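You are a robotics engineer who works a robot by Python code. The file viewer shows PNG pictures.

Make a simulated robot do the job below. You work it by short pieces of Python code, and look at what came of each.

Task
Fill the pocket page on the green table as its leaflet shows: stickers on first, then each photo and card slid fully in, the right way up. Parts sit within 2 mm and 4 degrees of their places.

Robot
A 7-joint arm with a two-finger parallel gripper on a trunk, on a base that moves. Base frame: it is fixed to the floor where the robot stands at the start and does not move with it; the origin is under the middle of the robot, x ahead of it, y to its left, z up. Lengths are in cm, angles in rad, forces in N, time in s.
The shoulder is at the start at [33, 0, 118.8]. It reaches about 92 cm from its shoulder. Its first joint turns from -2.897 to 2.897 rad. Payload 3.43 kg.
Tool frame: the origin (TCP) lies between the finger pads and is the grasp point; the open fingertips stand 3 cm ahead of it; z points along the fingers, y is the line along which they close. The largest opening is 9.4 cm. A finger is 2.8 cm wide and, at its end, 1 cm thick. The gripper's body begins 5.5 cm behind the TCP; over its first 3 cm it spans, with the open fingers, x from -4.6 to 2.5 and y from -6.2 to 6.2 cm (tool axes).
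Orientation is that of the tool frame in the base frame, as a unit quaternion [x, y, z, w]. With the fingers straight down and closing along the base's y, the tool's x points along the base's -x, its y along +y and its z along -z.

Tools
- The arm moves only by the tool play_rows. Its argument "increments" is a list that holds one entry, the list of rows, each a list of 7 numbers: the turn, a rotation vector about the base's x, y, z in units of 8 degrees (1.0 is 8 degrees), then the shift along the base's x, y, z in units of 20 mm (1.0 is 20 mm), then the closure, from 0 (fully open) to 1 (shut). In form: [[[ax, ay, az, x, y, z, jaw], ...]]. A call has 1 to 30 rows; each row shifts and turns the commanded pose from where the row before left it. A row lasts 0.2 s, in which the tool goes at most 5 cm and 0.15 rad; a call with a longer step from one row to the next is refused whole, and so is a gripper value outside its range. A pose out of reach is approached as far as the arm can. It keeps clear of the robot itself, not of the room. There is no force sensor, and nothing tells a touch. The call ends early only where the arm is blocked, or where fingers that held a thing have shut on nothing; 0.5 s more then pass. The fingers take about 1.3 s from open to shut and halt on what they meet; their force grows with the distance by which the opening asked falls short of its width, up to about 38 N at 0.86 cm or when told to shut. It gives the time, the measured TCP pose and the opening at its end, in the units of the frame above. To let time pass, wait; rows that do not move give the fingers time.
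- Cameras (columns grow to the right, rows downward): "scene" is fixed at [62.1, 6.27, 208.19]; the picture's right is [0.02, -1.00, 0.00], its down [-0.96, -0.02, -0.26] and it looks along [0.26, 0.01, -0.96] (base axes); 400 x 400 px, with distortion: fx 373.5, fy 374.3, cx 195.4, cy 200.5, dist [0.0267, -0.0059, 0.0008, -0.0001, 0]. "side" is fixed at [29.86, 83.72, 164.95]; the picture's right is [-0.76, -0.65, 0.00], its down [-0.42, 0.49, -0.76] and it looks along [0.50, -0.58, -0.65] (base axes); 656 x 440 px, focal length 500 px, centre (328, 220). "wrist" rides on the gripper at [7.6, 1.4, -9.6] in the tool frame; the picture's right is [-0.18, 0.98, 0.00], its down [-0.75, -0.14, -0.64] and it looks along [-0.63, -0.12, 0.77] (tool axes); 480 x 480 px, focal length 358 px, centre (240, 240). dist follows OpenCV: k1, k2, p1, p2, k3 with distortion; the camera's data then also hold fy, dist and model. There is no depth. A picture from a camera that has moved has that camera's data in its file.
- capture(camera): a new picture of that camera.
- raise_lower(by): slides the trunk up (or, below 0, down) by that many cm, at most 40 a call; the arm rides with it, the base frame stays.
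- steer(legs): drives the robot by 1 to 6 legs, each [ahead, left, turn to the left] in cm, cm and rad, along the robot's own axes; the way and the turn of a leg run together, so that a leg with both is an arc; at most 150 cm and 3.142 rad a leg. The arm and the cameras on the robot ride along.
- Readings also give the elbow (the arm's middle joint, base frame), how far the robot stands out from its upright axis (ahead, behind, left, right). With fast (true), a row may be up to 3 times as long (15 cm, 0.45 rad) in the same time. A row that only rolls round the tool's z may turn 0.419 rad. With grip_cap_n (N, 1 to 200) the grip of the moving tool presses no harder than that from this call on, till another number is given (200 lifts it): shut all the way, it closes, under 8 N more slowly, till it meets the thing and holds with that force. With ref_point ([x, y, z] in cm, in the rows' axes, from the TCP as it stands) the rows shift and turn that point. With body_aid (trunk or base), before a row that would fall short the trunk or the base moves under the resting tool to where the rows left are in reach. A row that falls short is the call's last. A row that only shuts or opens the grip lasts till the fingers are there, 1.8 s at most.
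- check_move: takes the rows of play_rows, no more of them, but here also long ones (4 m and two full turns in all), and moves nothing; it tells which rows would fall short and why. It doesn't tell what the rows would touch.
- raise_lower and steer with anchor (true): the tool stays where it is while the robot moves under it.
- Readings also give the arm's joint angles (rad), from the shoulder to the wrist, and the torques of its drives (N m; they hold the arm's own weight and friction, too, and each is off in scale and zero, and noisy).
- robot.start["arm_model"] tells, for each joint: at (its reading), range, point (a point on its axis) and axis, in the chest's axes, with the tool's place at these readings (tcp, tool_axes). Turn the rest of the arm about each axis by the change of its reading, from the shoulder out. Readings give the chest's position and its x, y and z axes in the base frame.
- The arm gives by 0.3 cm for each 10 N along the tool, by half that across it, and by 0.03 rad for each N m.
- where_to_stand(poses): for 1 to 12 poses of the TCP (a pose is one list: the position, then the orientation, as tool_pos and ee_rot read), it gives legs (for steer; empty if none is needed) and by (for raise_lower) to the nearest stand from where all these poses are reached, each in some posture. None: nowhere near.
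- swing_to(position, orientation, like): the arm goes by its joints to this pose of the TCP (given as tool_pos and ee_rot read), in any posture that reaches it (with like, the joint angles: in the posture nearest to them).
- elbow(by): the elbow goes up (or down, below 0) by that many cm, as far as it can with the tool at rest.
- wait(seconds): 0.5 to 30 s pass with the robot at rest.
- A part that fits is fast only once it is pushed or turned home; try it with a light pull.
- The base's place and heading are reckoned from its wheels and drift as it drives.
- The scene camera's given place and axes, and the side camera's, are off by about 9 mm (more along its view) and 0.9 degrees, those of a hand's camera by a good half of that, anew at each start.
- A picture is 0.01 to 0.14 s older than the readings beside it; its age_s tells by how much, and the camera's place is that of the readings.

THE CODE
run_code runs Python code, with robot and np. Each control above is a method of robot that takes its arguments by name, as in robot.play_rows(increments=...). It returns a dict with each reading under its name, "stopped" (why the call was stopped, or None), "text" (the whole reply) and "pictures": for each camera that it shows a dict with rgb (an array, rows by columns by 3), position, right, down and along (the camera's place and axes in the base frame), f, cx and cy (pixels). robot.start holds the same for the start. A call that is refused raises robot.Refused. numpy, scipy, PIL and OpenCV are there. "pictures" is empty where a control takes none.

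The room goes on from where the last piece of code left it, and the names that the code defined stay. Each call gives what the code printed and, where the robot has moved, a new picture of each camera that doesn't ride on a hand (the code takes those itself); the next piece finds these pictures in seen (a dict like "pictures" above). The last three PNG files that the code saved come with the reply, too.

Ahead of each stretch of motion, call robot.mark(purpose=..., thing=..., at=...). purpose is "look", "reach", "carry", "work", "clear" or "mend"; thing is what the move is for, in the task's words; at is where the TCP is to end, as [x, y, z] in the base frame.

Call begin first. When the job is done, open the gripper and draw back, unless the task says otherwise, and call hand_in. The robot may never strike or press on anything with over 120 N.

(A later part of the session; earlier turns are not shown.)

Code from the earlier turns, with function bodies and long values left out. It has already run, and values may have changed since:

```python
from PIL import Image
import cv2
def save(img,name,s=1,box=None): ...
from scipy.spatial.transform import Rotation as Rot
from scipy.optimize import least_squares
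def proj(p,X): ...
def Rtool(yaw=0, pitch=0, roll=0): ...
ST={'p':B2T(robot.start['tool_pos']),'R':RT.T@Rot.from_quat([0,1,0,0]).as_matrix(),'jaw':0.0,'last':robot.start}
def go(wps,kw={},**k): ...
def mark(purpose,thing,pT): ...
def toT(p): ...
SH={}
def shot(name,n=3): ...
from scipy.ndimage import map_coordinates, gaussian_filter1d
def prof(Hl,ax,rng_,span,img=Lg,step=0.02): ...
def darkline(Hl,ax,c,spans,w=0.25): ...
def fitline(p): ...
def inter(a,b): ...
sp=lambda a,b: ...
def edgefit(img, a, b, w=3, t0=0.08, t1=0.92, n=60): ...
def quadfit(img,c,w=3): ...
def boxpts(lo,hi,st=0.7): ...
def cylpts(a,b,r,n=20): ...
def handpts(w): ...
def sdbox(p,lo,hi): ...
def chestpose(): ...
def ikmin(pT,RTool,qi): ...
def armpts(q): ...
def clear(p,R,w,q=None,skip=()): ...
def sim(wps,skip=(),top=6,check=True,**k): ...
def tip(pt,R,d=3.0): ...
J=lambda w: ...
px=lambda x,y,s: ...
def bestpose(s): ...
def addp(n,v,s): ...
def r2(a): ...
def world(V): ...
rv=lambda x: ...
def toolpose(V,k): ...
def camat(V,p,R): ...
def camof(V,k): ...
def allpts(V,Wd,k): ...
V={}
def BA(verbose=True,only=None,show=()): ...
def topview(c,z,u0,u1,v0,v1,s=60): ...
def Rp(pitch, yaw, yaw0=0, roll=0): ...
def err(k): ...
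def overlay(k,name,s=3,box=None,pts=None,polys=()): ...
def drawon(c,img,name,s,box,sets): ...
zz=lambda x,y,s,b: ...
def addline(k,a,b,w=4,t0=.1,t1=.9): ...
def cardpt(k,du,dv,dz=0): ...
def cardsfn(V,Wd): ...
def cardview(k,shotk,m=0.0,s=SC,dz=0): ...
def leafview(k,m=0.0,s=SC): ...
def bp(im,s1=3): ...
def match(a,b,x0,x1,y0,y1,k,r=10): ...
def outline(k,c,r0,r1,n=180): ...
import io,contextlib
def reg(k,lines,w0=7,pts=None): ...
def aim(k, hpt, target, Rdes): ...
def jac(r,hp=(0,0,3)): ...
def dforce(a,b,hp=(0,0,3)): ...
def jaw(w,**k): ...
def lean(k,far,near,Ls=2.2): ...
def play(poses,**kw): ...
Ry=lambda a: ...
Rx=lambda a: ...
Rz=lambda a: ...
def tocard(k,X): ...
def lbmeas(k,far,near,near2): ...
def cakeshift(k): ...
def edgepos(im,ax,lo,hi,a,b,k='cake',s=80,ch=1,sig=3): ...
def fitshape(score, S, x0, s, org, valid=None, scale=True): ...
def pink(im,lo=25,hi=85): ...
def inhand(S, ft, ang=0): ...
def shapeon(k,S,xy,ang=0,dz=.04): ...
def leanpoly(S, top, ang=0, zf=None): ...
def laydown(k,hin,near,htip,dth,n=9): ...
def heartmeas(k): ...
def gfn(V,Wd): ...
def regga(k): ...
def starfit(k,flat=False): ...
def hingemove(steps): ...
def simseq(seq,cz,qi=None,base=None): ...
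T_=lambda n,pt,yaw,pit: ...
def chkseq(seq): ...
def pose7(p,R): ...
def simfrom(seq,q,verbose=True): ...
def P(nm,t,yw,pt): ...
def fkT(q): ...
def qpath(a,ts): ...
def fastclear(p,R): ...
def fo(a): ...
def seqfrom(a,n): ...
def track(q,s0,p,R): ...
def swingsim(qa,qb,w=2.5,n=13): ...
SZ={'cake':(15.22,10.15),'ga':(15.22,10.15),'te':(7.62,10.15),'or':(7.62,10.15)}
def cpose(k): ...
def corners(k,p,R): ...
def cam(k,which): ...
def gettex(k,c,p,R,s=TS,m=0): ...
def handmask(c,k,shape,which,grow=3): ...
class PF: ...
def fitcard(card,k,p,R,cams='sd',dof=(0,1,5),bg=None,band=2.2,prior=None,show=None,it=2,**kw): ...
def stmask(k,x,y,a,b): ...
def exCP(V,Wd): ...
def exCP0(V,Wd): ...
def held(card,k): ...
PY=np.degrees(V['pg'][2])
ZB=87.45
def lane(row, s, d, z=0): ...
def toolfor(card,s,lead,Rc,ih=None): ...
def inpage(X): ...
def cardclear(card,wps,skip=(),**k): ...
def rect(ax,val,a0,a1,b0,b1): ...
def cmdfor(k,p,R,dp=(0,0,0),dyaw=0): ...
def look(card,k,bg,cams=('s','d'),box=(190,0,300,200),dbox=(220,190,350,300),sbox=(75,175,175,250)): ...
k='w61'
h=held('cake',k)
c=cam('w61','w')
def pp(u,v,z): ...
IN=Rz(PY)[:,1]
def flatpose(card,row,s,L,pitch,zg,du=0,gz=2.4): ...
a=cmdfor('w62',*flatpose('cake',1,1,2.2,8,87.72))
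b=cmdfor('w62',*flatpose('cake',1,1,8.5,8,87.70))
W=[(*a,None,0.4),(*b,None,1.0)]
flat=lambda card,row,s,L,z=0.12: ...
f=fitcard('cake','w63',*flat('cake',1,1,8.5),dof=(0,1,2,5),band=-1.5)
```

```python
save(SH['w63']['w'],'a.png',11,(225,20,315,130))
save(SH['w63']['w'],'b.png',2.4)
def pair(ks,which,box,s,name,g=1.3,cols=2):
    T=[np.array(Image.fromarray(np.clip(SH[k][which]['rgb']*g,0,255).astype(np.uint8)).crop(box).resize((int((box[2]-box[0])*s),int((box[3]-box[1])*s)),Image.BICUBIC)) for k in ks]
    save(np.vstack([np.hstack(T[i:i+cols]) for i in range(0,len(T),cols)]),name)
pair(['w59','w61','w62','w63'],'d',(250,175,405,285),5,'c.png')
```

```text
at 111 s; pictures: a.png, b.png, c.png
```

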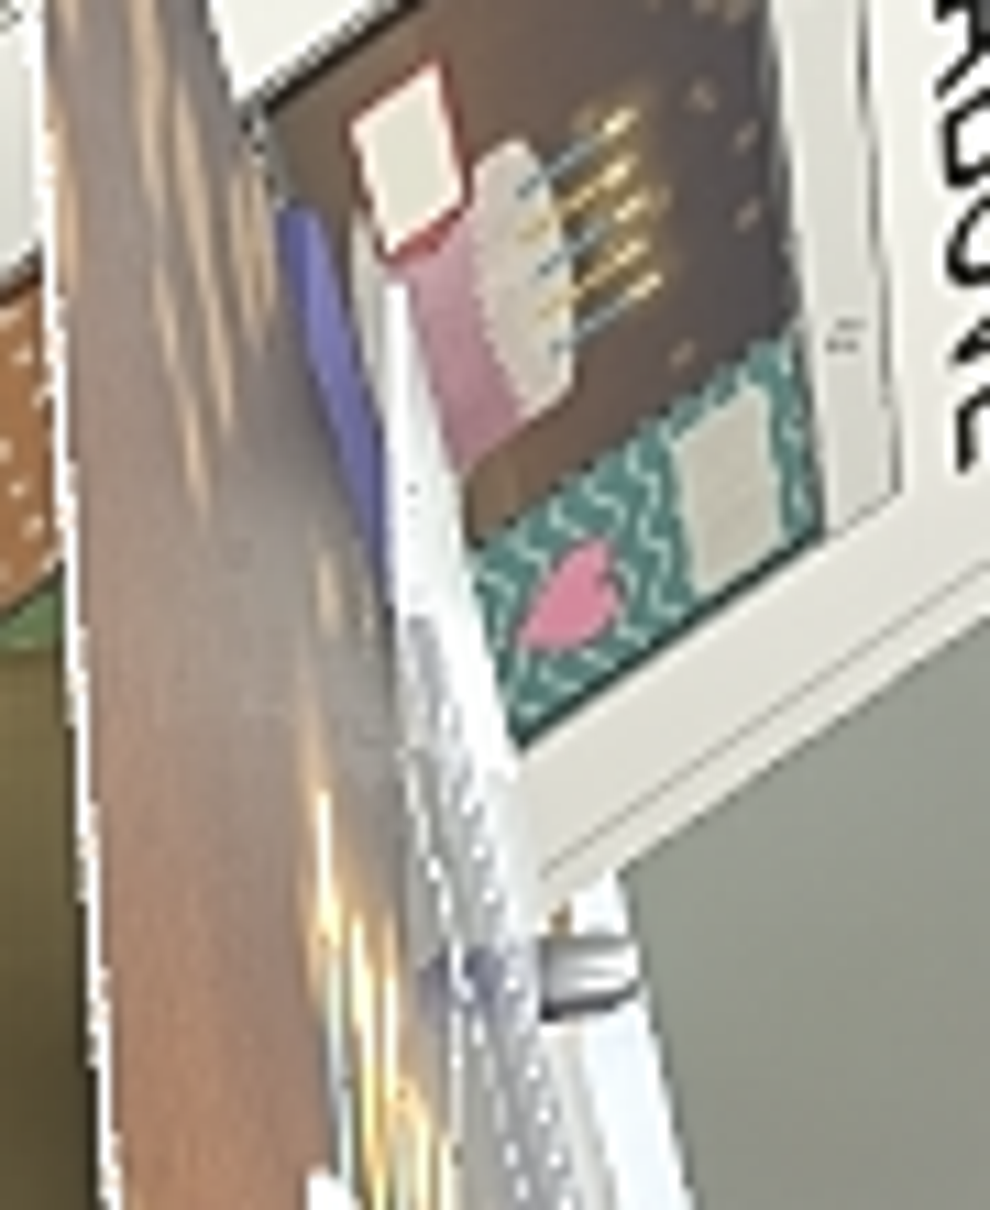

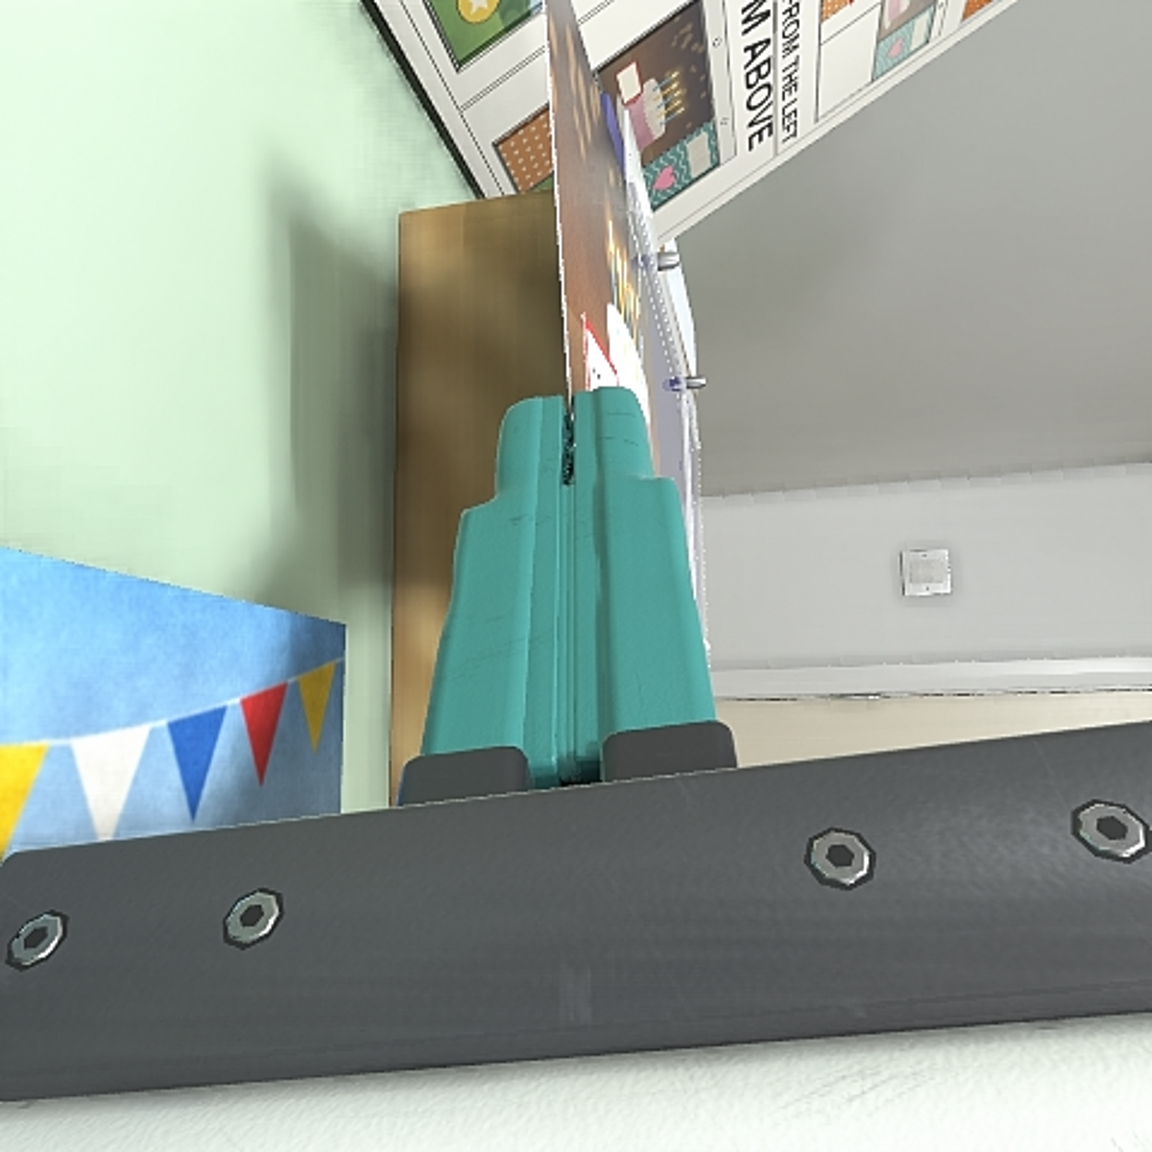

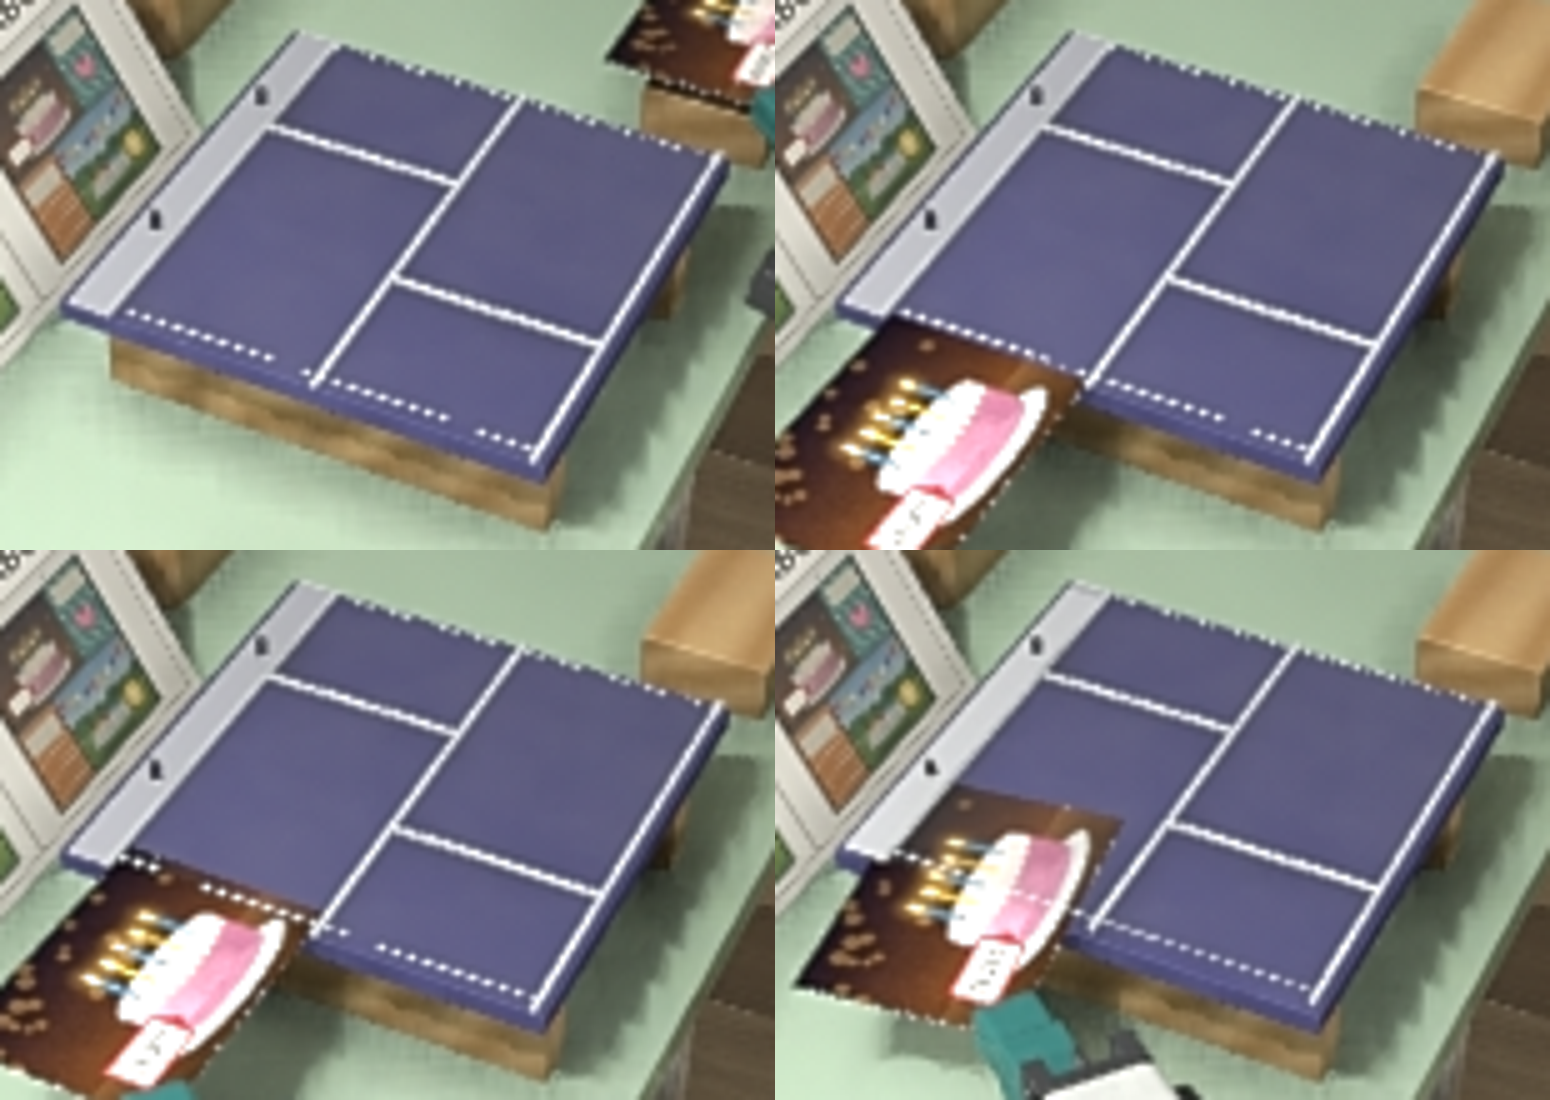

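```python
def seampts(w=0.7):
    P_=[]
    def band(u0,u1,v0,v1): 
        U,W_=np.meshgrid(np.arange(u0,u1,.1),np.arange(v0,v1,.1));P_.append(np.c_[U.ravel(),W_.ravel()])
    band(-w,w,-10.5,8.5);band(-10.58-.25,-10.58+w,-10.5,10.5);band(1,9.5,-3.74-w,-3.74+w);band(-9.7,-1,3.74-w,3.74+w);band(10.5-w,10.5+.5,-10.5,3)
    P_=np.concatenate(P_);return np.c_[P_,np.zeros(len(P_))]
SP=seampts();PG0=np.r_[V['pg'][:2],87.7]
def pagemove(k,ref='w56',cams='sd',dof=range(6),SP=SP):
    dof=list(dof);dat=[]
    for w in cams:
        c=cam(k,w);g=lambda kk:cv2.GaussianBlur(SH[kk][w]['rgb'].mean(2).astype(np.float32),(0,0),.7)
        a=map_coordinates(g(ref),proj(c,SP@Rz(PY).T+PG0).T[::-1],order=3);dat.append((c,a,spline_filter(g(k))))
    def un(x): e=np.zeros(6);e[dof]=x;return e[:3],rv(e[3:]*.1)
    def fn(x):
        t,R=un(x);o=[]
        for c,a,b in dat:
            y=map_coordinates(b,proj(c,SP@(R@Rz(PY)).T+PG0+t).T[::-1],order=3,prefilter=False);A=np.c_[a,a*0+1];o.append(y-A@np.linalg.lstsq(A,y,rcond=None)[0])
        return np.concatenate(o)
    s=least_squares(fn,np.zeros(len(dof))+1e-3,diff_step=None,loss='soft_l1',f_scale=3);t,R=un(s.x)
    Q=np.array([[13,11.8,0],[0,11.8,0],[-10.6,11.8,0],[-10.6,-11.8,0],[13,-11.8,0]])
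    print(k,'t',t,'rot',np.degrees(Rot.from_matrix(R).as_rotvec()),'dz BL,ML,FL,FR,BR',np.round((Q@R.T+t)[:,2],2));return t,R
from scipy.ndimage import spline_filter
for k in ('w59','w60','w61','w62','w63'): pagemove(k)
pair(['w61','w62','w63'],'s',(120,180,160,230),13,'a.png',2.0,3)
pair(['w61','w62','w63'],'d',(258,215,325,262),8,'b.png',2.0,3)
```

```text
w59 t [-0.  0.  0.] rot [-0.     0.001  0.001] dz BL,ML,FL,FR,BR [0. 0. 0. 0. 0.]
w60 t [-0. -0. -0.] rot [-0.003  0.003 -0.003] dz BL,ML,FL,FR,BR [-0. -0. -0.  0. -0.]
w61 t [-0.001  0.    -0.001] rot [-0.006  0.008 -0.003] dz BL,ML,FL,FR,BR [-0. -0. -0.  0. -0.]
w62 t [ 0.003 -0.039 -0.007] rot [ 0.011 -0.013  0.   ] dz BL,ML,FL,FR,BR [-0.   -0.   -0.01 -0.01 -0.01]
w63 t [-0.001 -0.115  0.179] rot [ 0.898 -0.004  0.398] dz BL,ML,FL,FR,BR [ 0.37  0.36  0.36 -0.01 -0.  ]
at 111 s; pictures: a.png, b.png
```

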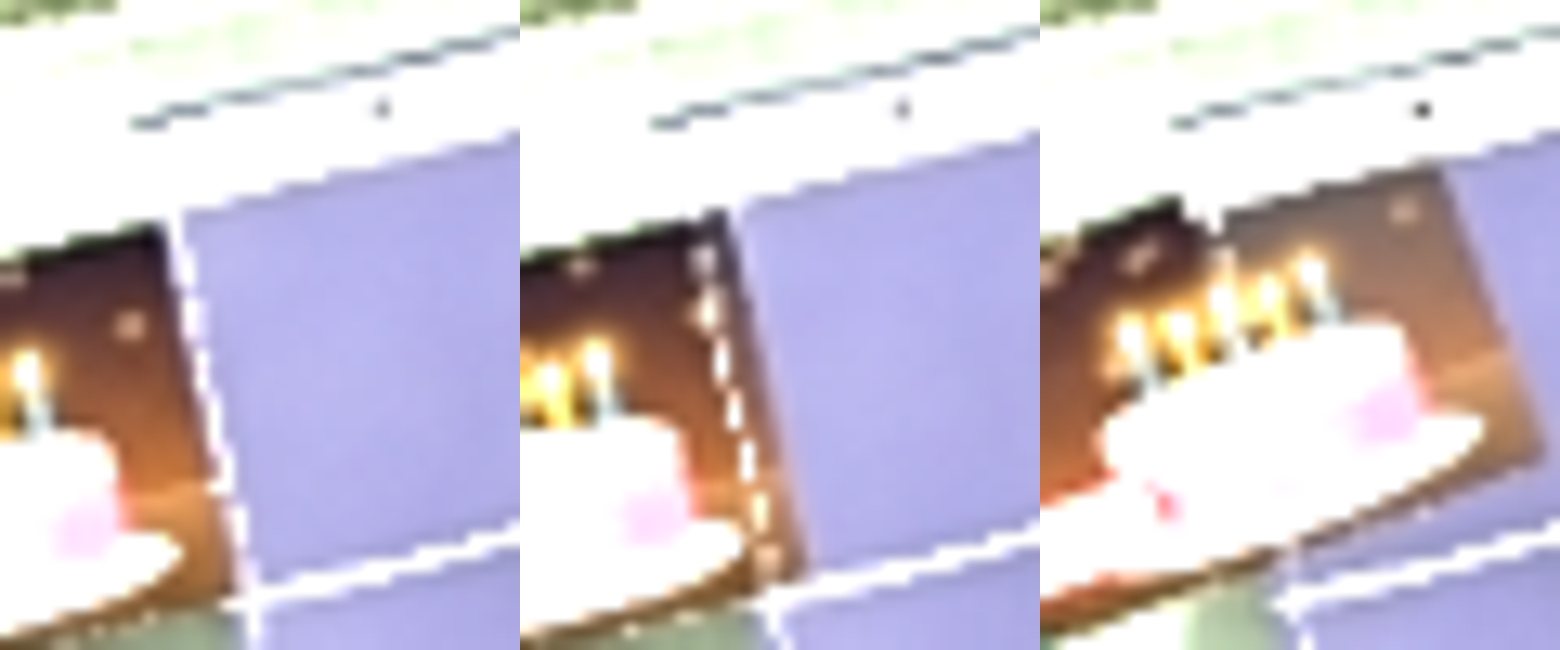

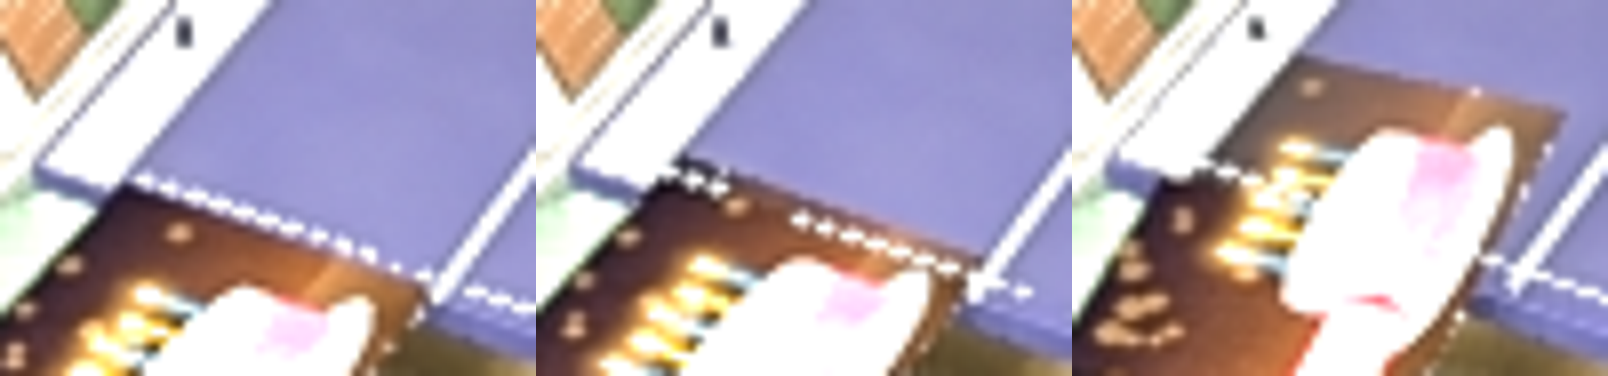

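```python
p,R=toolpose(V,'w63');print(p+2.4*R[:,2])
def gp(g,R): return np.array(g,float)-2.4*R[:,2],R
mark('mend','cake photo',[86.6,18.9,88.9])
Ra=Rx(2.2)@Rtool(-40,2.5)
W=[(*gp([88.25,10.0,88.1],Rx(1)@Rtool(-40,5.5)),None,0.6),(*gp([88.25,12.0,88.15],Ra),None,0.8)];sim(W,check=False,w=0.03,ease=False)
r=go(W,w=0.03,ease=False,kw=dict(grip_cap_n=8))
shot('w64',6);print(dforce('w62','w64'));pagemove('w64')
f=fitcard('cake','w64',f[0]+[0,2.8,0.05],Rz(7)@Rx(2.3),dof=(0,1,2,5),band=-1.5,it=3);print(np.round(inpage(corners('cake',*f)),2).tolist())
save(SH['w64']['w'],'b.png',6,(190,0,310,200));save(SH['w64']['d'],'d.png',8,(220,190,350,300));save(SH['w64']['s'],'s.png',11,(75,175,175,250))
```

```text
[88.241  9.18  88.172]
6 rows; end q [ 1.45 -0.65 -2.04  1.55  1.24  1.   -0.33] ik err 0.0
   [(('rail', 'garden'), (0.59, 5)), (('body', 'garden'), (0.71, 5)), (('flange', 'garden'), (1.7, 5)), (('wrist', 'garden'), (2.89, 5)), (('motor', 'garden'), (2.96, 5)), (('flo', 'garden'), (3.15, 0))]
t 112.2 stopped None meas [86.31  13.617 88.32 ] err [-0.104  0.081  0.006] rot err deg [ 0.227  0.117 -0.083] w 0.01
   q [1.449, -0.646, -2.049, 1.555, 1.251, 1.005, -0.339] tau [-0.21, -16.37, -6.22, 5.82, -0.54, -0.38, -0.13] chest [33.06, -0.0, 118.79] base [-0.01, 0.21, 0.002]
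[-0.962 -0.417 -0.201]
w64 t [0.021 0.013 0.141] rot [ 0.715 -0.02  -0.064] dz BL,ML,FL,FR,BR [ 0.29  0.29  0.28 -0.01 -0.  ]
cake w64 sd p [93.952  5.055 87.906] rot [2.298 0.103 5.115] sd [0.004 0.005 0.006 0.008] blur [0.378 0.166 0.357 0.166] rms 6.5
[[0.28, 21.57, 0.76], [1.58, 6.42, 0.15], [11.69, 7.28, 0.15], [10.4, 22.44, 0.76]]
at 112 s; pictures: scene, side, b.png, d.png, s.png
```

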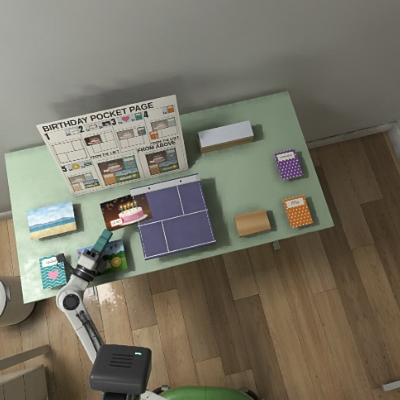

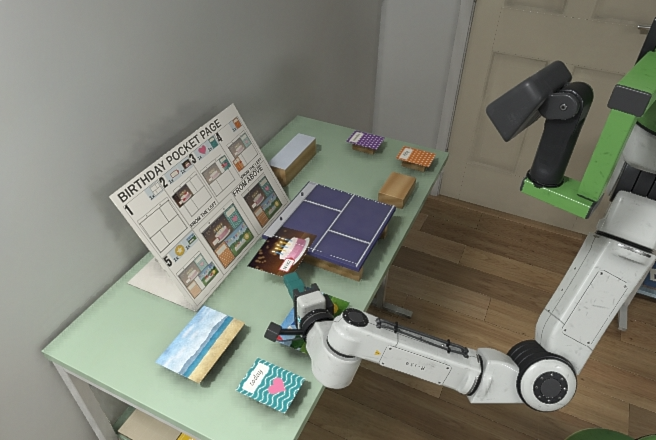

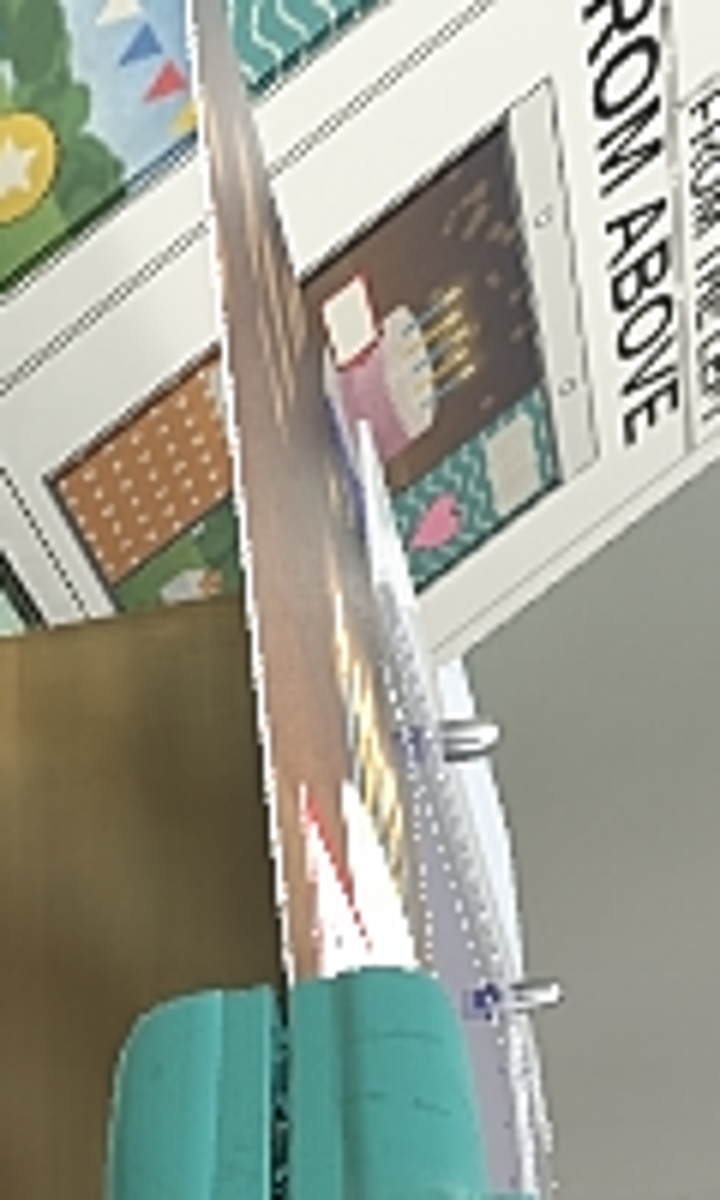

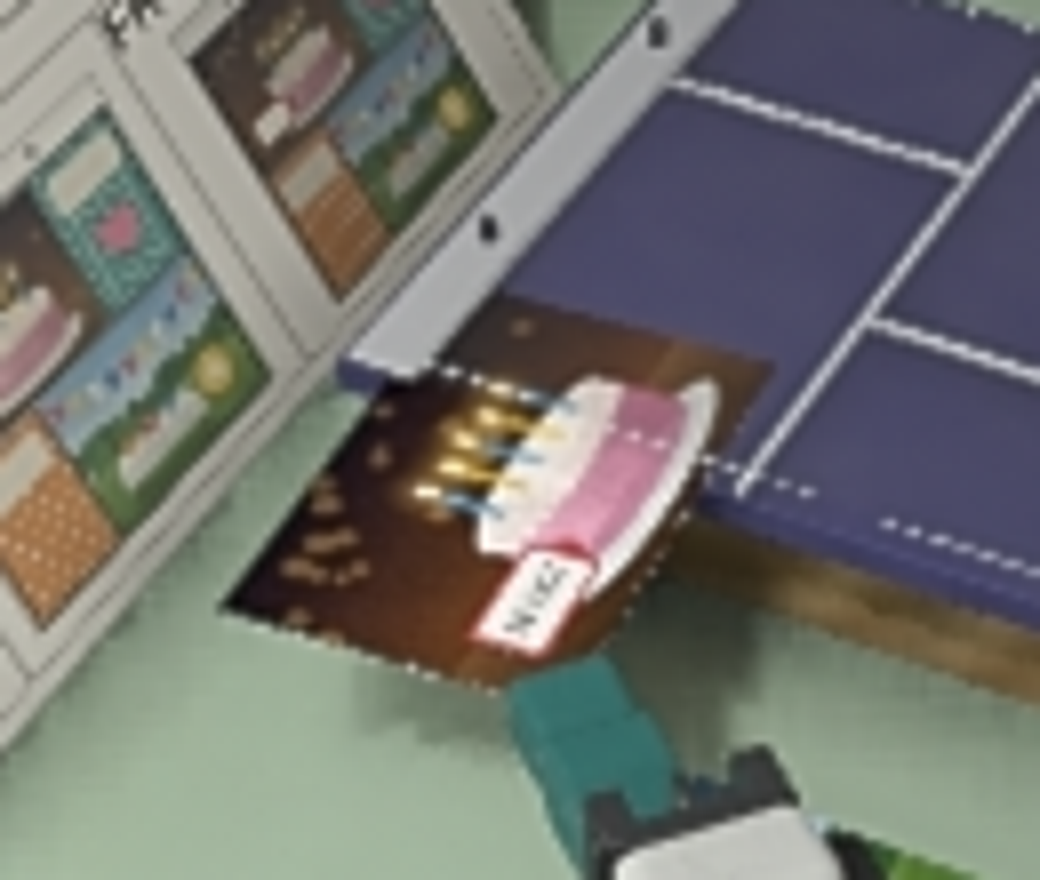

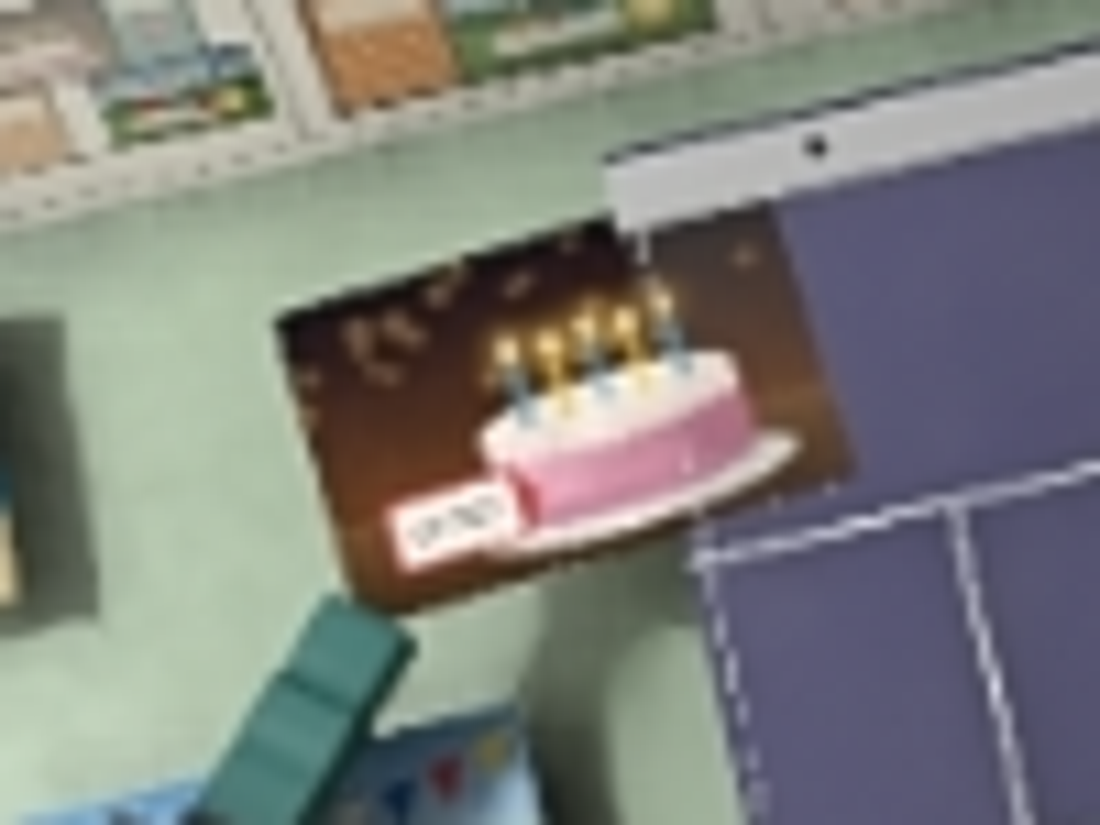

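```python
k='w64';p,R=toolpose(V,k);print(p+2.4*R[:,2]);print((corners('cake',*f)-p)@R)
PM={k:pagemove(k) for k in ('w62','w63','w64')}
def pgpt(k,u,v,z):
    t,R=PM.get(k,(np.zeros(3),np.eye(3)));return PG0+t+R@Rz(PY)@[u,v,87.5+z-87.7]
c=cam(k,'w');save(c['rgb'],'a.png',13,(228,60,298,165))
drawon(c,c['rgb'],'b.png',13,(228,60,298,165),[corners('cake',*f),np.array([pp(13.04,11.8,0.05),pp(13.04,-11.8,0.05),pp(13.04,11.8,0.05),pp(10,11.8,0.05)]),np.array([pgpt(k,10.46,11.8,0),pgpt(k,10.46,11.8,.24),pgpt(k,10.46,-11.8,.24),pgpt(k,10.46,-11.8,0)]),np.array([pgpt(k,10.46,11.22,.24),pgpt(k,0,11.22,.24)])])
# tint of the dark part of the photo under the film
for kk,ff in (('w60',fitcard('cake','w60',*held('cake','w60'),dof=(0,1,2,5),band=-1.5)),('w62',fitcard('cake','w62',*held('cake','w62'),dof=(0,1,2,5),band=-1.5)),('w64',f)):
    for w in 'sd':
        t=gettex('cake',cam(kk,w),*ff,s=5,m=0.6);print(kk,w,np.round(t[6:14,44:].mean((0,2))).astype(int).tolist())
```

```text
[88.172 12.014 88.159]
[[  0.156   0.043   2.328]
 [-10.564   0.54   13.122]
 [ -3.358   0.853  20.264]
 [  7.361   0.355   9.47 ]]
w62 t [ 0.003 -0.039 -0.007] rot [ 0.011 -0.013  0.   ] dz BL,ML,FL,FR,BR [-0.   -0.   -0.01 -0.01 -0.01]
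w63 t [-0.001 -0.115  0.179] rot [ 0.898 -0.004  0.398] dz BL,ML,FL,FR,BR [ 0.37  0.36  0.36 -0.01 -0.  ]
w64 t [0.021 0.013 0.141] rot [ 0.715 -0.02  -0.064] dz BL,ML,FL,FR,BR [ 0.29  0.29  0.28 -0.01 -0.  ]
cake w60 sd p [93.328 10.076 89.018] rot [4.864 0.143 0.213] sd [0.003 0.004 0.005 0.006] blur [0.446 0.326 0.401 0.331] rms 4.1
cake w62 sd p [93.15   8.494 88.26 ] rot [5.22  0.115 0.721] sd [0.003 0.004 0.005 0.007] blur [0.426 0.306 0.456 0.344] rms 5.4
w60 s [31, 31, 32, 35, 36, 34, 31, 29, 30, 30, 30, 29, 31, 35, 41, 43, 39, 34, 31, 30, 31, 31, 30, 30, 30, 29, 28, 29, 29, 29, 29, 27, 24, 31, 69, 95, 84, 81]
w60 d [31, 32, 35, 36, 37, 34, 31, 29, 30, 30, 31, 30, 32, 37, 44, 45, 40, 33, 31, 31, 31, 31, 31, 30, 30, 30, 29, 29, 29, 29, 27, 22, 25, 53, 106, 127, 100, 81]
w62 s [30, 30, 32, 35, 37, 35, 31, 29, 29, 29, 29, 29, 30, 34, 40, 43, 39, 34, 30, 30, 30, 30, 30, 30, 29, 29, 27, 24, 31, 51, 72, 71, 49, 38, 56, 90, 107, 106]
w62 d [30, 31, 33, 36, 36, 33, 30, 30, 30, 30, 30, 30, 30, 35, 39, 44, 42, 35, 30, 30, 31, 31, 30, 30, 30, 30, 28, 21, 25, 48, 103, 134, 92, 47, 46, 65, 84, 90]
w64 s [31, 31, 33, 36, 36, 33, 30, 28, 28, 25, 27, 46, 69, 93, 118, 104, 78, 75, 79, 79, 79, 79, 81, 85, 87, 87, 84, 82, 89, 93, 92, 90, 89, 91, 102, 121, 128, 124]
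w64 d [29, 30, 32, 37, 37, 32, 29, 28, 27, 24, 27, 35, 47, 57, 85, 123, 115, 76, 63, 66, 70, 68, 70, 72, 73, 72, 73, 73, 75, 76, 79, 78, 79, 81, 89, 96, 102, 104]
at 112 s; pictures: a.png, b.png
```

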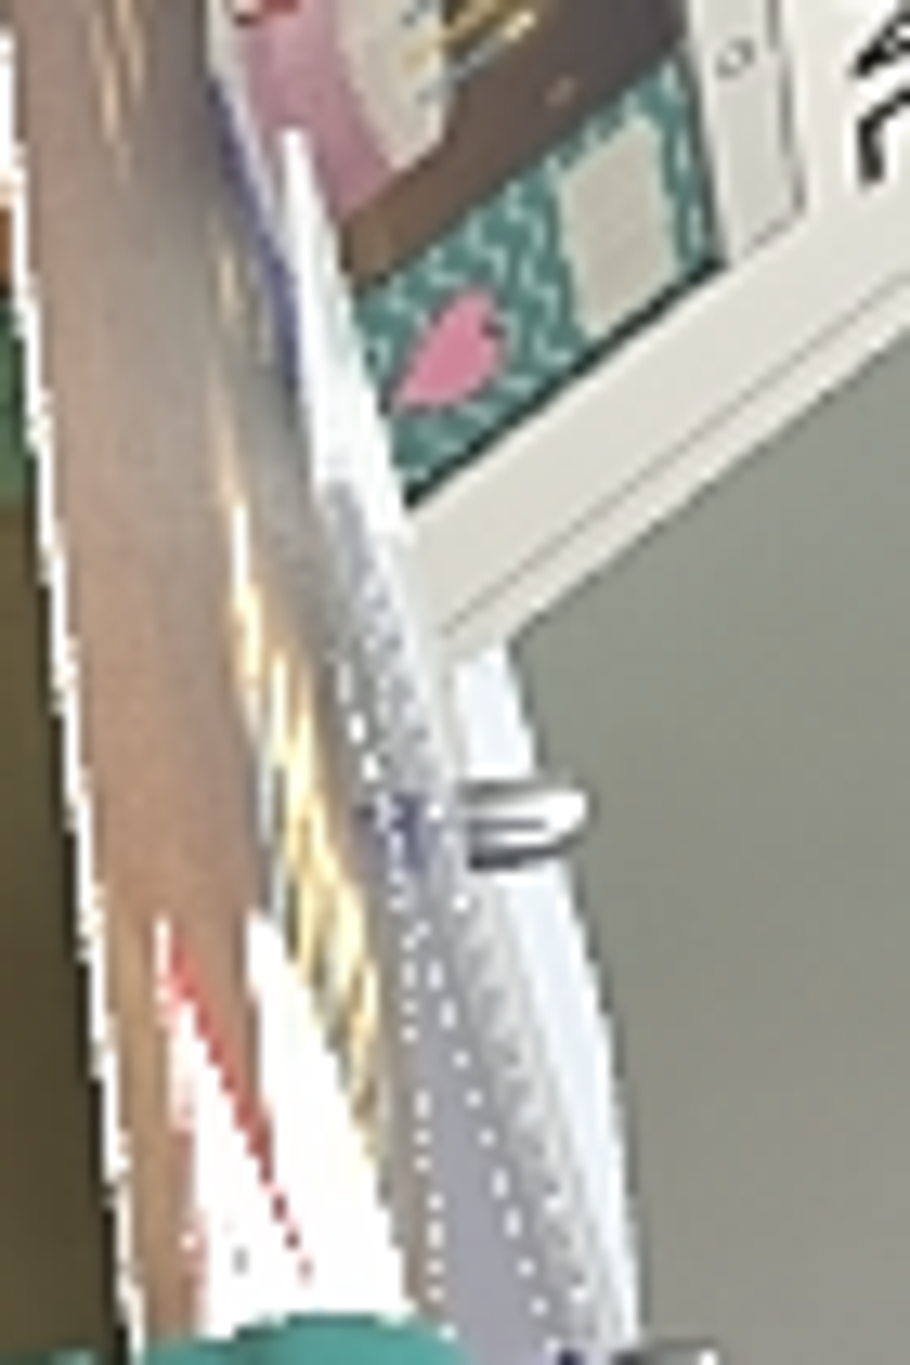

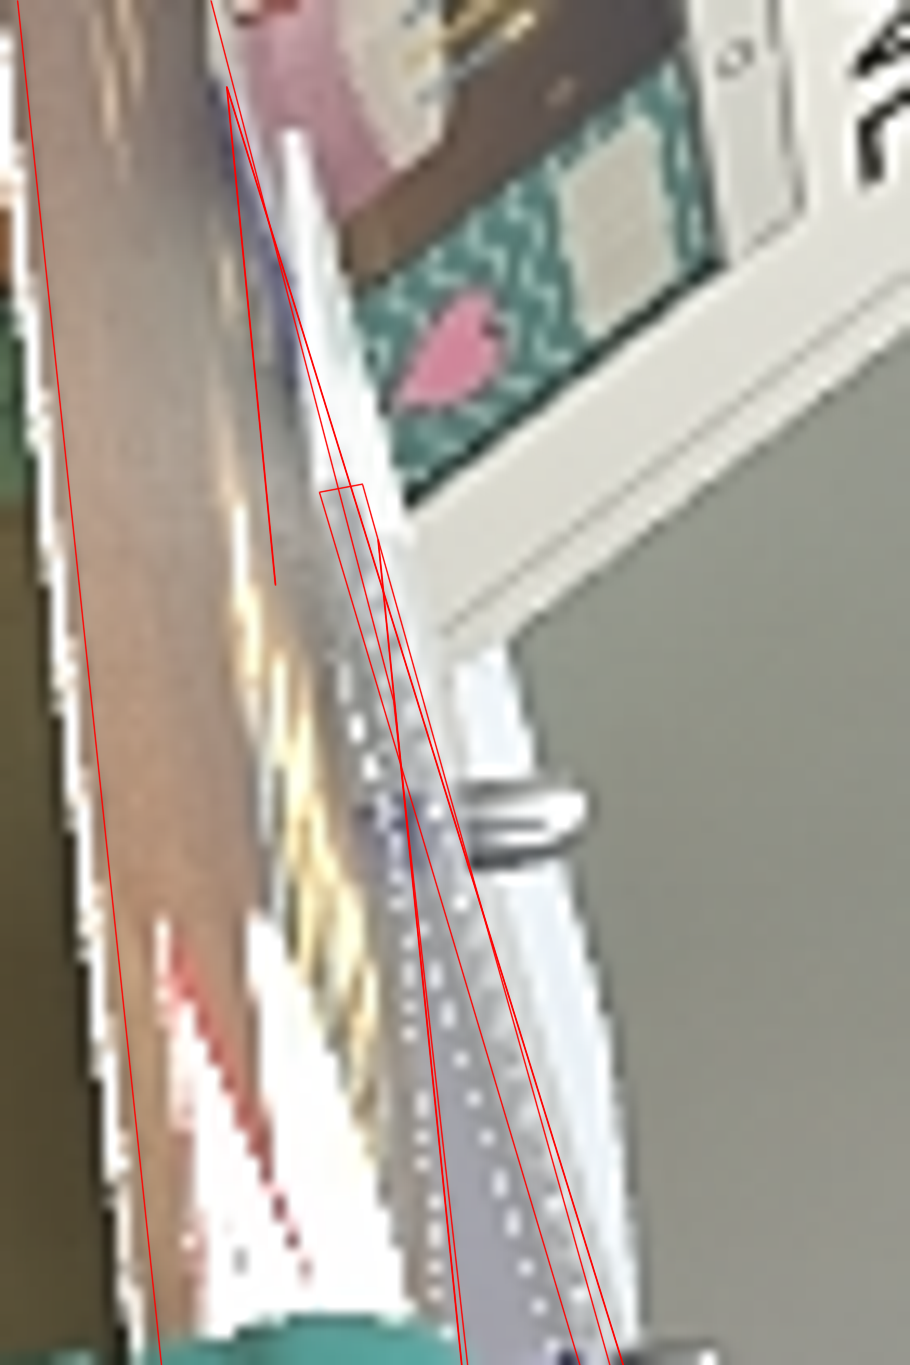

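```python
jaw(1.9)
Rb=Rx(2.4)@Rtool(-40,1.5);g=ST['p']+2.4*ST['R'][:,2]+0.9*Rtool(-40)[:,2]+0.15*Rtool(-40)[:,0]
W=[(*gp(g,Rb),None,0.5)];sim(W,check=False,ease=False)
r=go(W,ease=False)
shot('w65',6);PM['w65']=pagemove('w65')
f=fitcard('cake','w65',np.r_[f[0][:2],87.58],Rz(5.1),dof=(0,1,2,5),band=-1.5,it=3);print(np.round(inpage(corners('cake',*f)),2).tolist())
p,R=toolpose(V,'w65');print(p+2.4*R[:,2]);print((corners('cake',*f)-p)@R)
def pics(k,wb=(0,0,480,400),db=(220,190,350,300),sb=(75,175,175,250)):
    save(SH[k]['w'],'w.png',1150/max(wb[2]-wb[0],wb[3]-wb[1]),wb);save(SH[k]['d'],'d.png',1000/(db[2]-db[0]),db);save(SH[k]['s'],'s.png',1000/(sb[2]-sb[0]),sb)
pics('w65',(130,0,360,340))
```

```text
t 113.0 stopped None meas [86.351 13.616 88.29 ] err [-0.062  0.08  -0.024] rot err deg [ 0.145 -0.161 -0.159] w 1.89
   q [1.452, -0.644, -2.054, 1.55, 1.243, 1.007, -0.326] tau [0.38, -16.04, -5.85, 5.58, -0.69, -0.4, -0.09] chest [33.08, -0.03, 118.76] base [0.0, 0.2, 0.002]
2 rows; end q [ 1.48 -0.65 -2.07  1.53  1.23  0.99 -0.31] ik err 0.0
   [(('rail', 'garden'), (0.46, 1)), (('body', 'garden'), (0.55, 1)), (('flange', 'garden'), (1.49, 1)), (('wrist', 'garden'), (2.17, 1)), (('flo', 'garden'), (2.28, 0)), (('motor', 'garden'), (2.81, 1))]
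t 113.9 stopped None meas [87.121 13.055 88.3  ] err [-0.077 -0.02   0.023] rot err deg [-0.057  0.226  0.049] w 1.89
   q [1.478, -0.648, -2.061, 1.531, 1.227, 0.991, -0.314] tau [0.56, -15.59, -5.8, 5.65, -0.66, -0.47, -0.18] chest [33.08, -0.02, 118.76] base [0.0, 0.2, 0.002]
w65 t [0.027 0.002 0.012] rot [ 0.02   0.076 -0.103] dz BL,ML,FL,FR,BR [-0.    0.02  0.03  0.02 -0.01]
cake w65 sd p [93.963  5.065 87.576] rot [0.    0.    5.264] sd [0.004 0.005 0.006 0.008] blur [0.376 0.183 0.339 0.124] rms 6.8
[[0.28, 21.57, 0.13], [1.61, 6.41, 0.13], [11.72, 7.3, 0.13], [10.39, 22.46, 0.13]]
[89.042 11.526 88.158]
[[ -0.053  -0.637   1.378]
 [-10.749   0.268  12.169]
 [ -3.534   0.447  19.305]
 [  7.162  -0.458   8.515]]
at 114 s; pictures: scene, side, w.png, d.png, s.png
```

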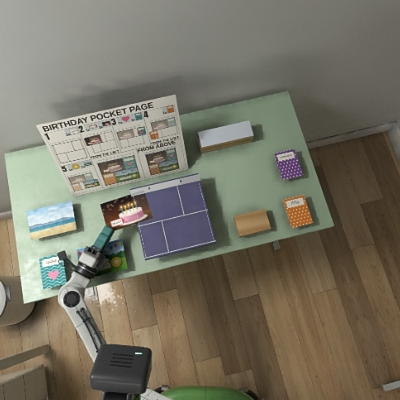

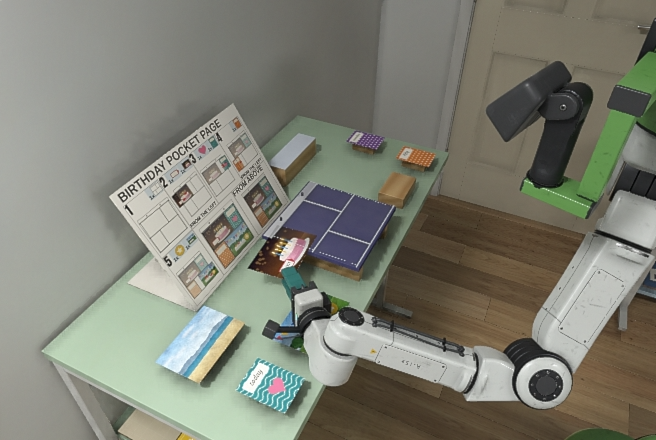

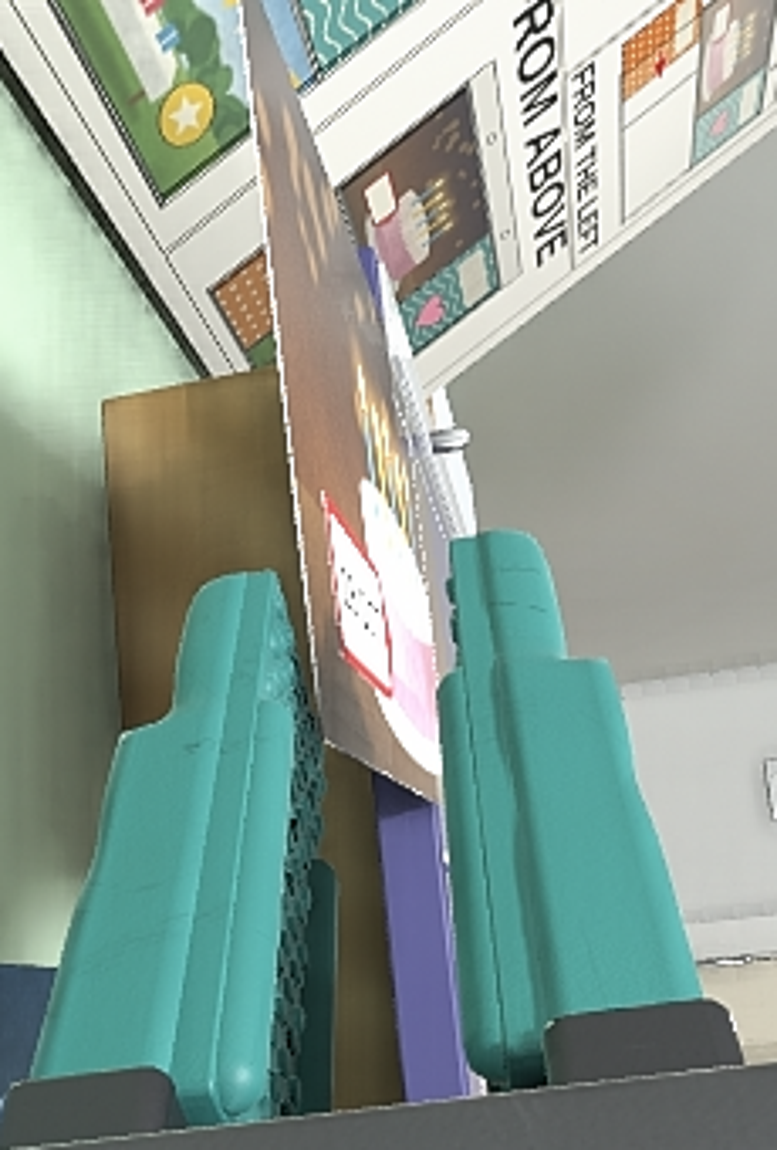

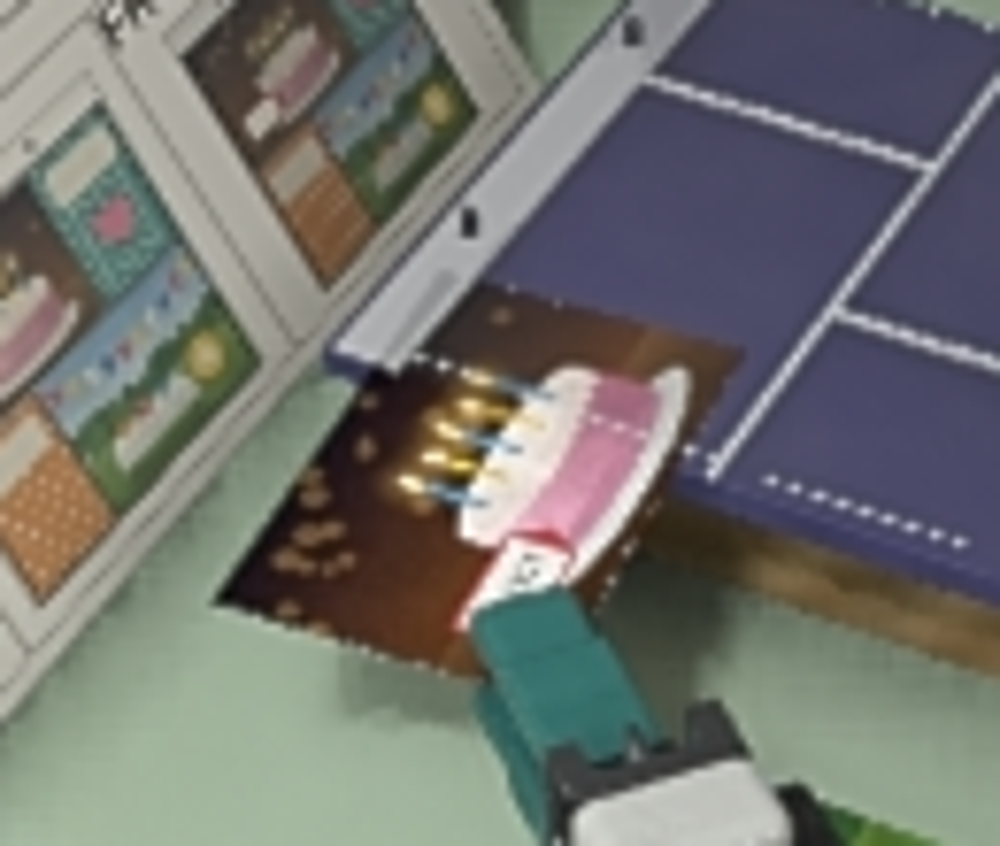

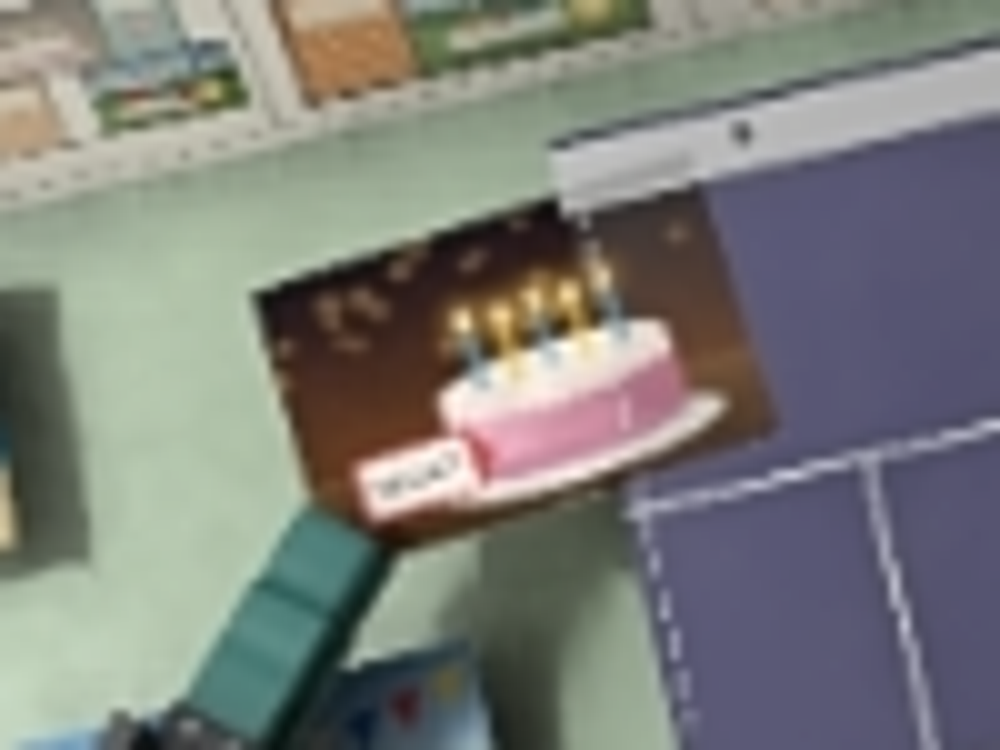

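```python
jaw(0,grip_cap_n=20);shot('w66',4);PM['w66']=pagemove('w66')
def track_card(card,k,f0,dof=(0,1,2,5),**kw):
    with contextlib.redirect_stdout(io.StringIO()): f=fitcard(card,k,*f0,dof=dof,band=-1.5,it=3,**kw)
    p,R=toolpose(V,k);C=corners(card,*f)
    print(k,'yaw',round(np.degrees(np.arctan2(-f[1][0,1],f[1][1,1]))-PY,2),'page',np.round(inpage(C),2).tolist(),'\n    in hand',np.round((C-p)@R,2).tolist());return f
f=track_card('cake','w66',(f[0]+[0,0,.33],Rz(5.2)@Rx(2.3)))
r=go([(ST['p']+1.5*IN,ST['R'],None,0.4)],ease=False)
shot('w67',6);PM['w67']=pagemove('w67');f=track_card('cake','w67',(f[0]+1.4*IN,f[1]));print(dforce('w65','w67'))
pics('w67',(190,0,310,200))
```

```text
t 115.4 stopped None meas [87.133 13.062 88.27 ] err [-0.065 -0.013 -0.007] rot err deg [-0.346  0.055 -0.109] w 0.02
   q [1.48, -0.648, -2.063, 1.525, 1.22, 0.991, -0.309] tau [0.34, -15.99, -6.45, 5.48, -0.46, -0.25, -0.03] chest [33.07, -0.03, 118.76] base [0.0, 0.2, 0.002]
w66 t [0.002 0.006 0.161] rot [ 0.81  -0.017  0.017] dz BL,ML,FL,FR,BR [ 0.33  0.33  0.32 -0.01 -0.  ]
w66 yaw 5.14 page [[0.22, 21.56, 0.76], [1.58, 6.41, 0.15], [11.69, 7.32, 0.15], [10.33, 22.47, 0.76]] 
    in hand [[-0.12, -0.0, 1.34], [-10.79, 0.22, 12.19], [-3.55, 0.37, 19.3], [7.12, 0.16, 8.45]]
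t 116.4 stopped None meas [87.235 14.619 88.32 ] err [0.043 0.045 0.043] rot err deg [-0.345  0.06  -0.245] w 0.02
   q [1.492, -0.675, -2.084, 1.475, 1.185, 1.016, -0.279] tau [-0.14, -16.71, -5.93, 5.29, -0.45, -0.39, -0.15] chest [33.07, -0.02, 118.76] base [0.0, 0.2, 0.002]
w67 t [0.023 0.079 0.147] rot [ 0.764  0.015 -0.185] dz BL,ML,FL,FR,BR [ 0.3   0.3   0.31 -0.01 -0.01]
w67 yaw 4.92 page [[0.31, 23.04, 0.8], [1.61, 7.89, 0.19], [11.72, 8.76, 0.19], [10.42, 23.91, 0.8]] 
    in hand [[-0.18, -0.05, 1.38], [-10.87, 0.17, 12.21], [-3.64, 0.33, 19.34], [7.04, 0.12, 8.5]]
[ 1.44  -1.1    0.331]
at 116 s; pictures: scene, side, w.png, d.png, s.png
```

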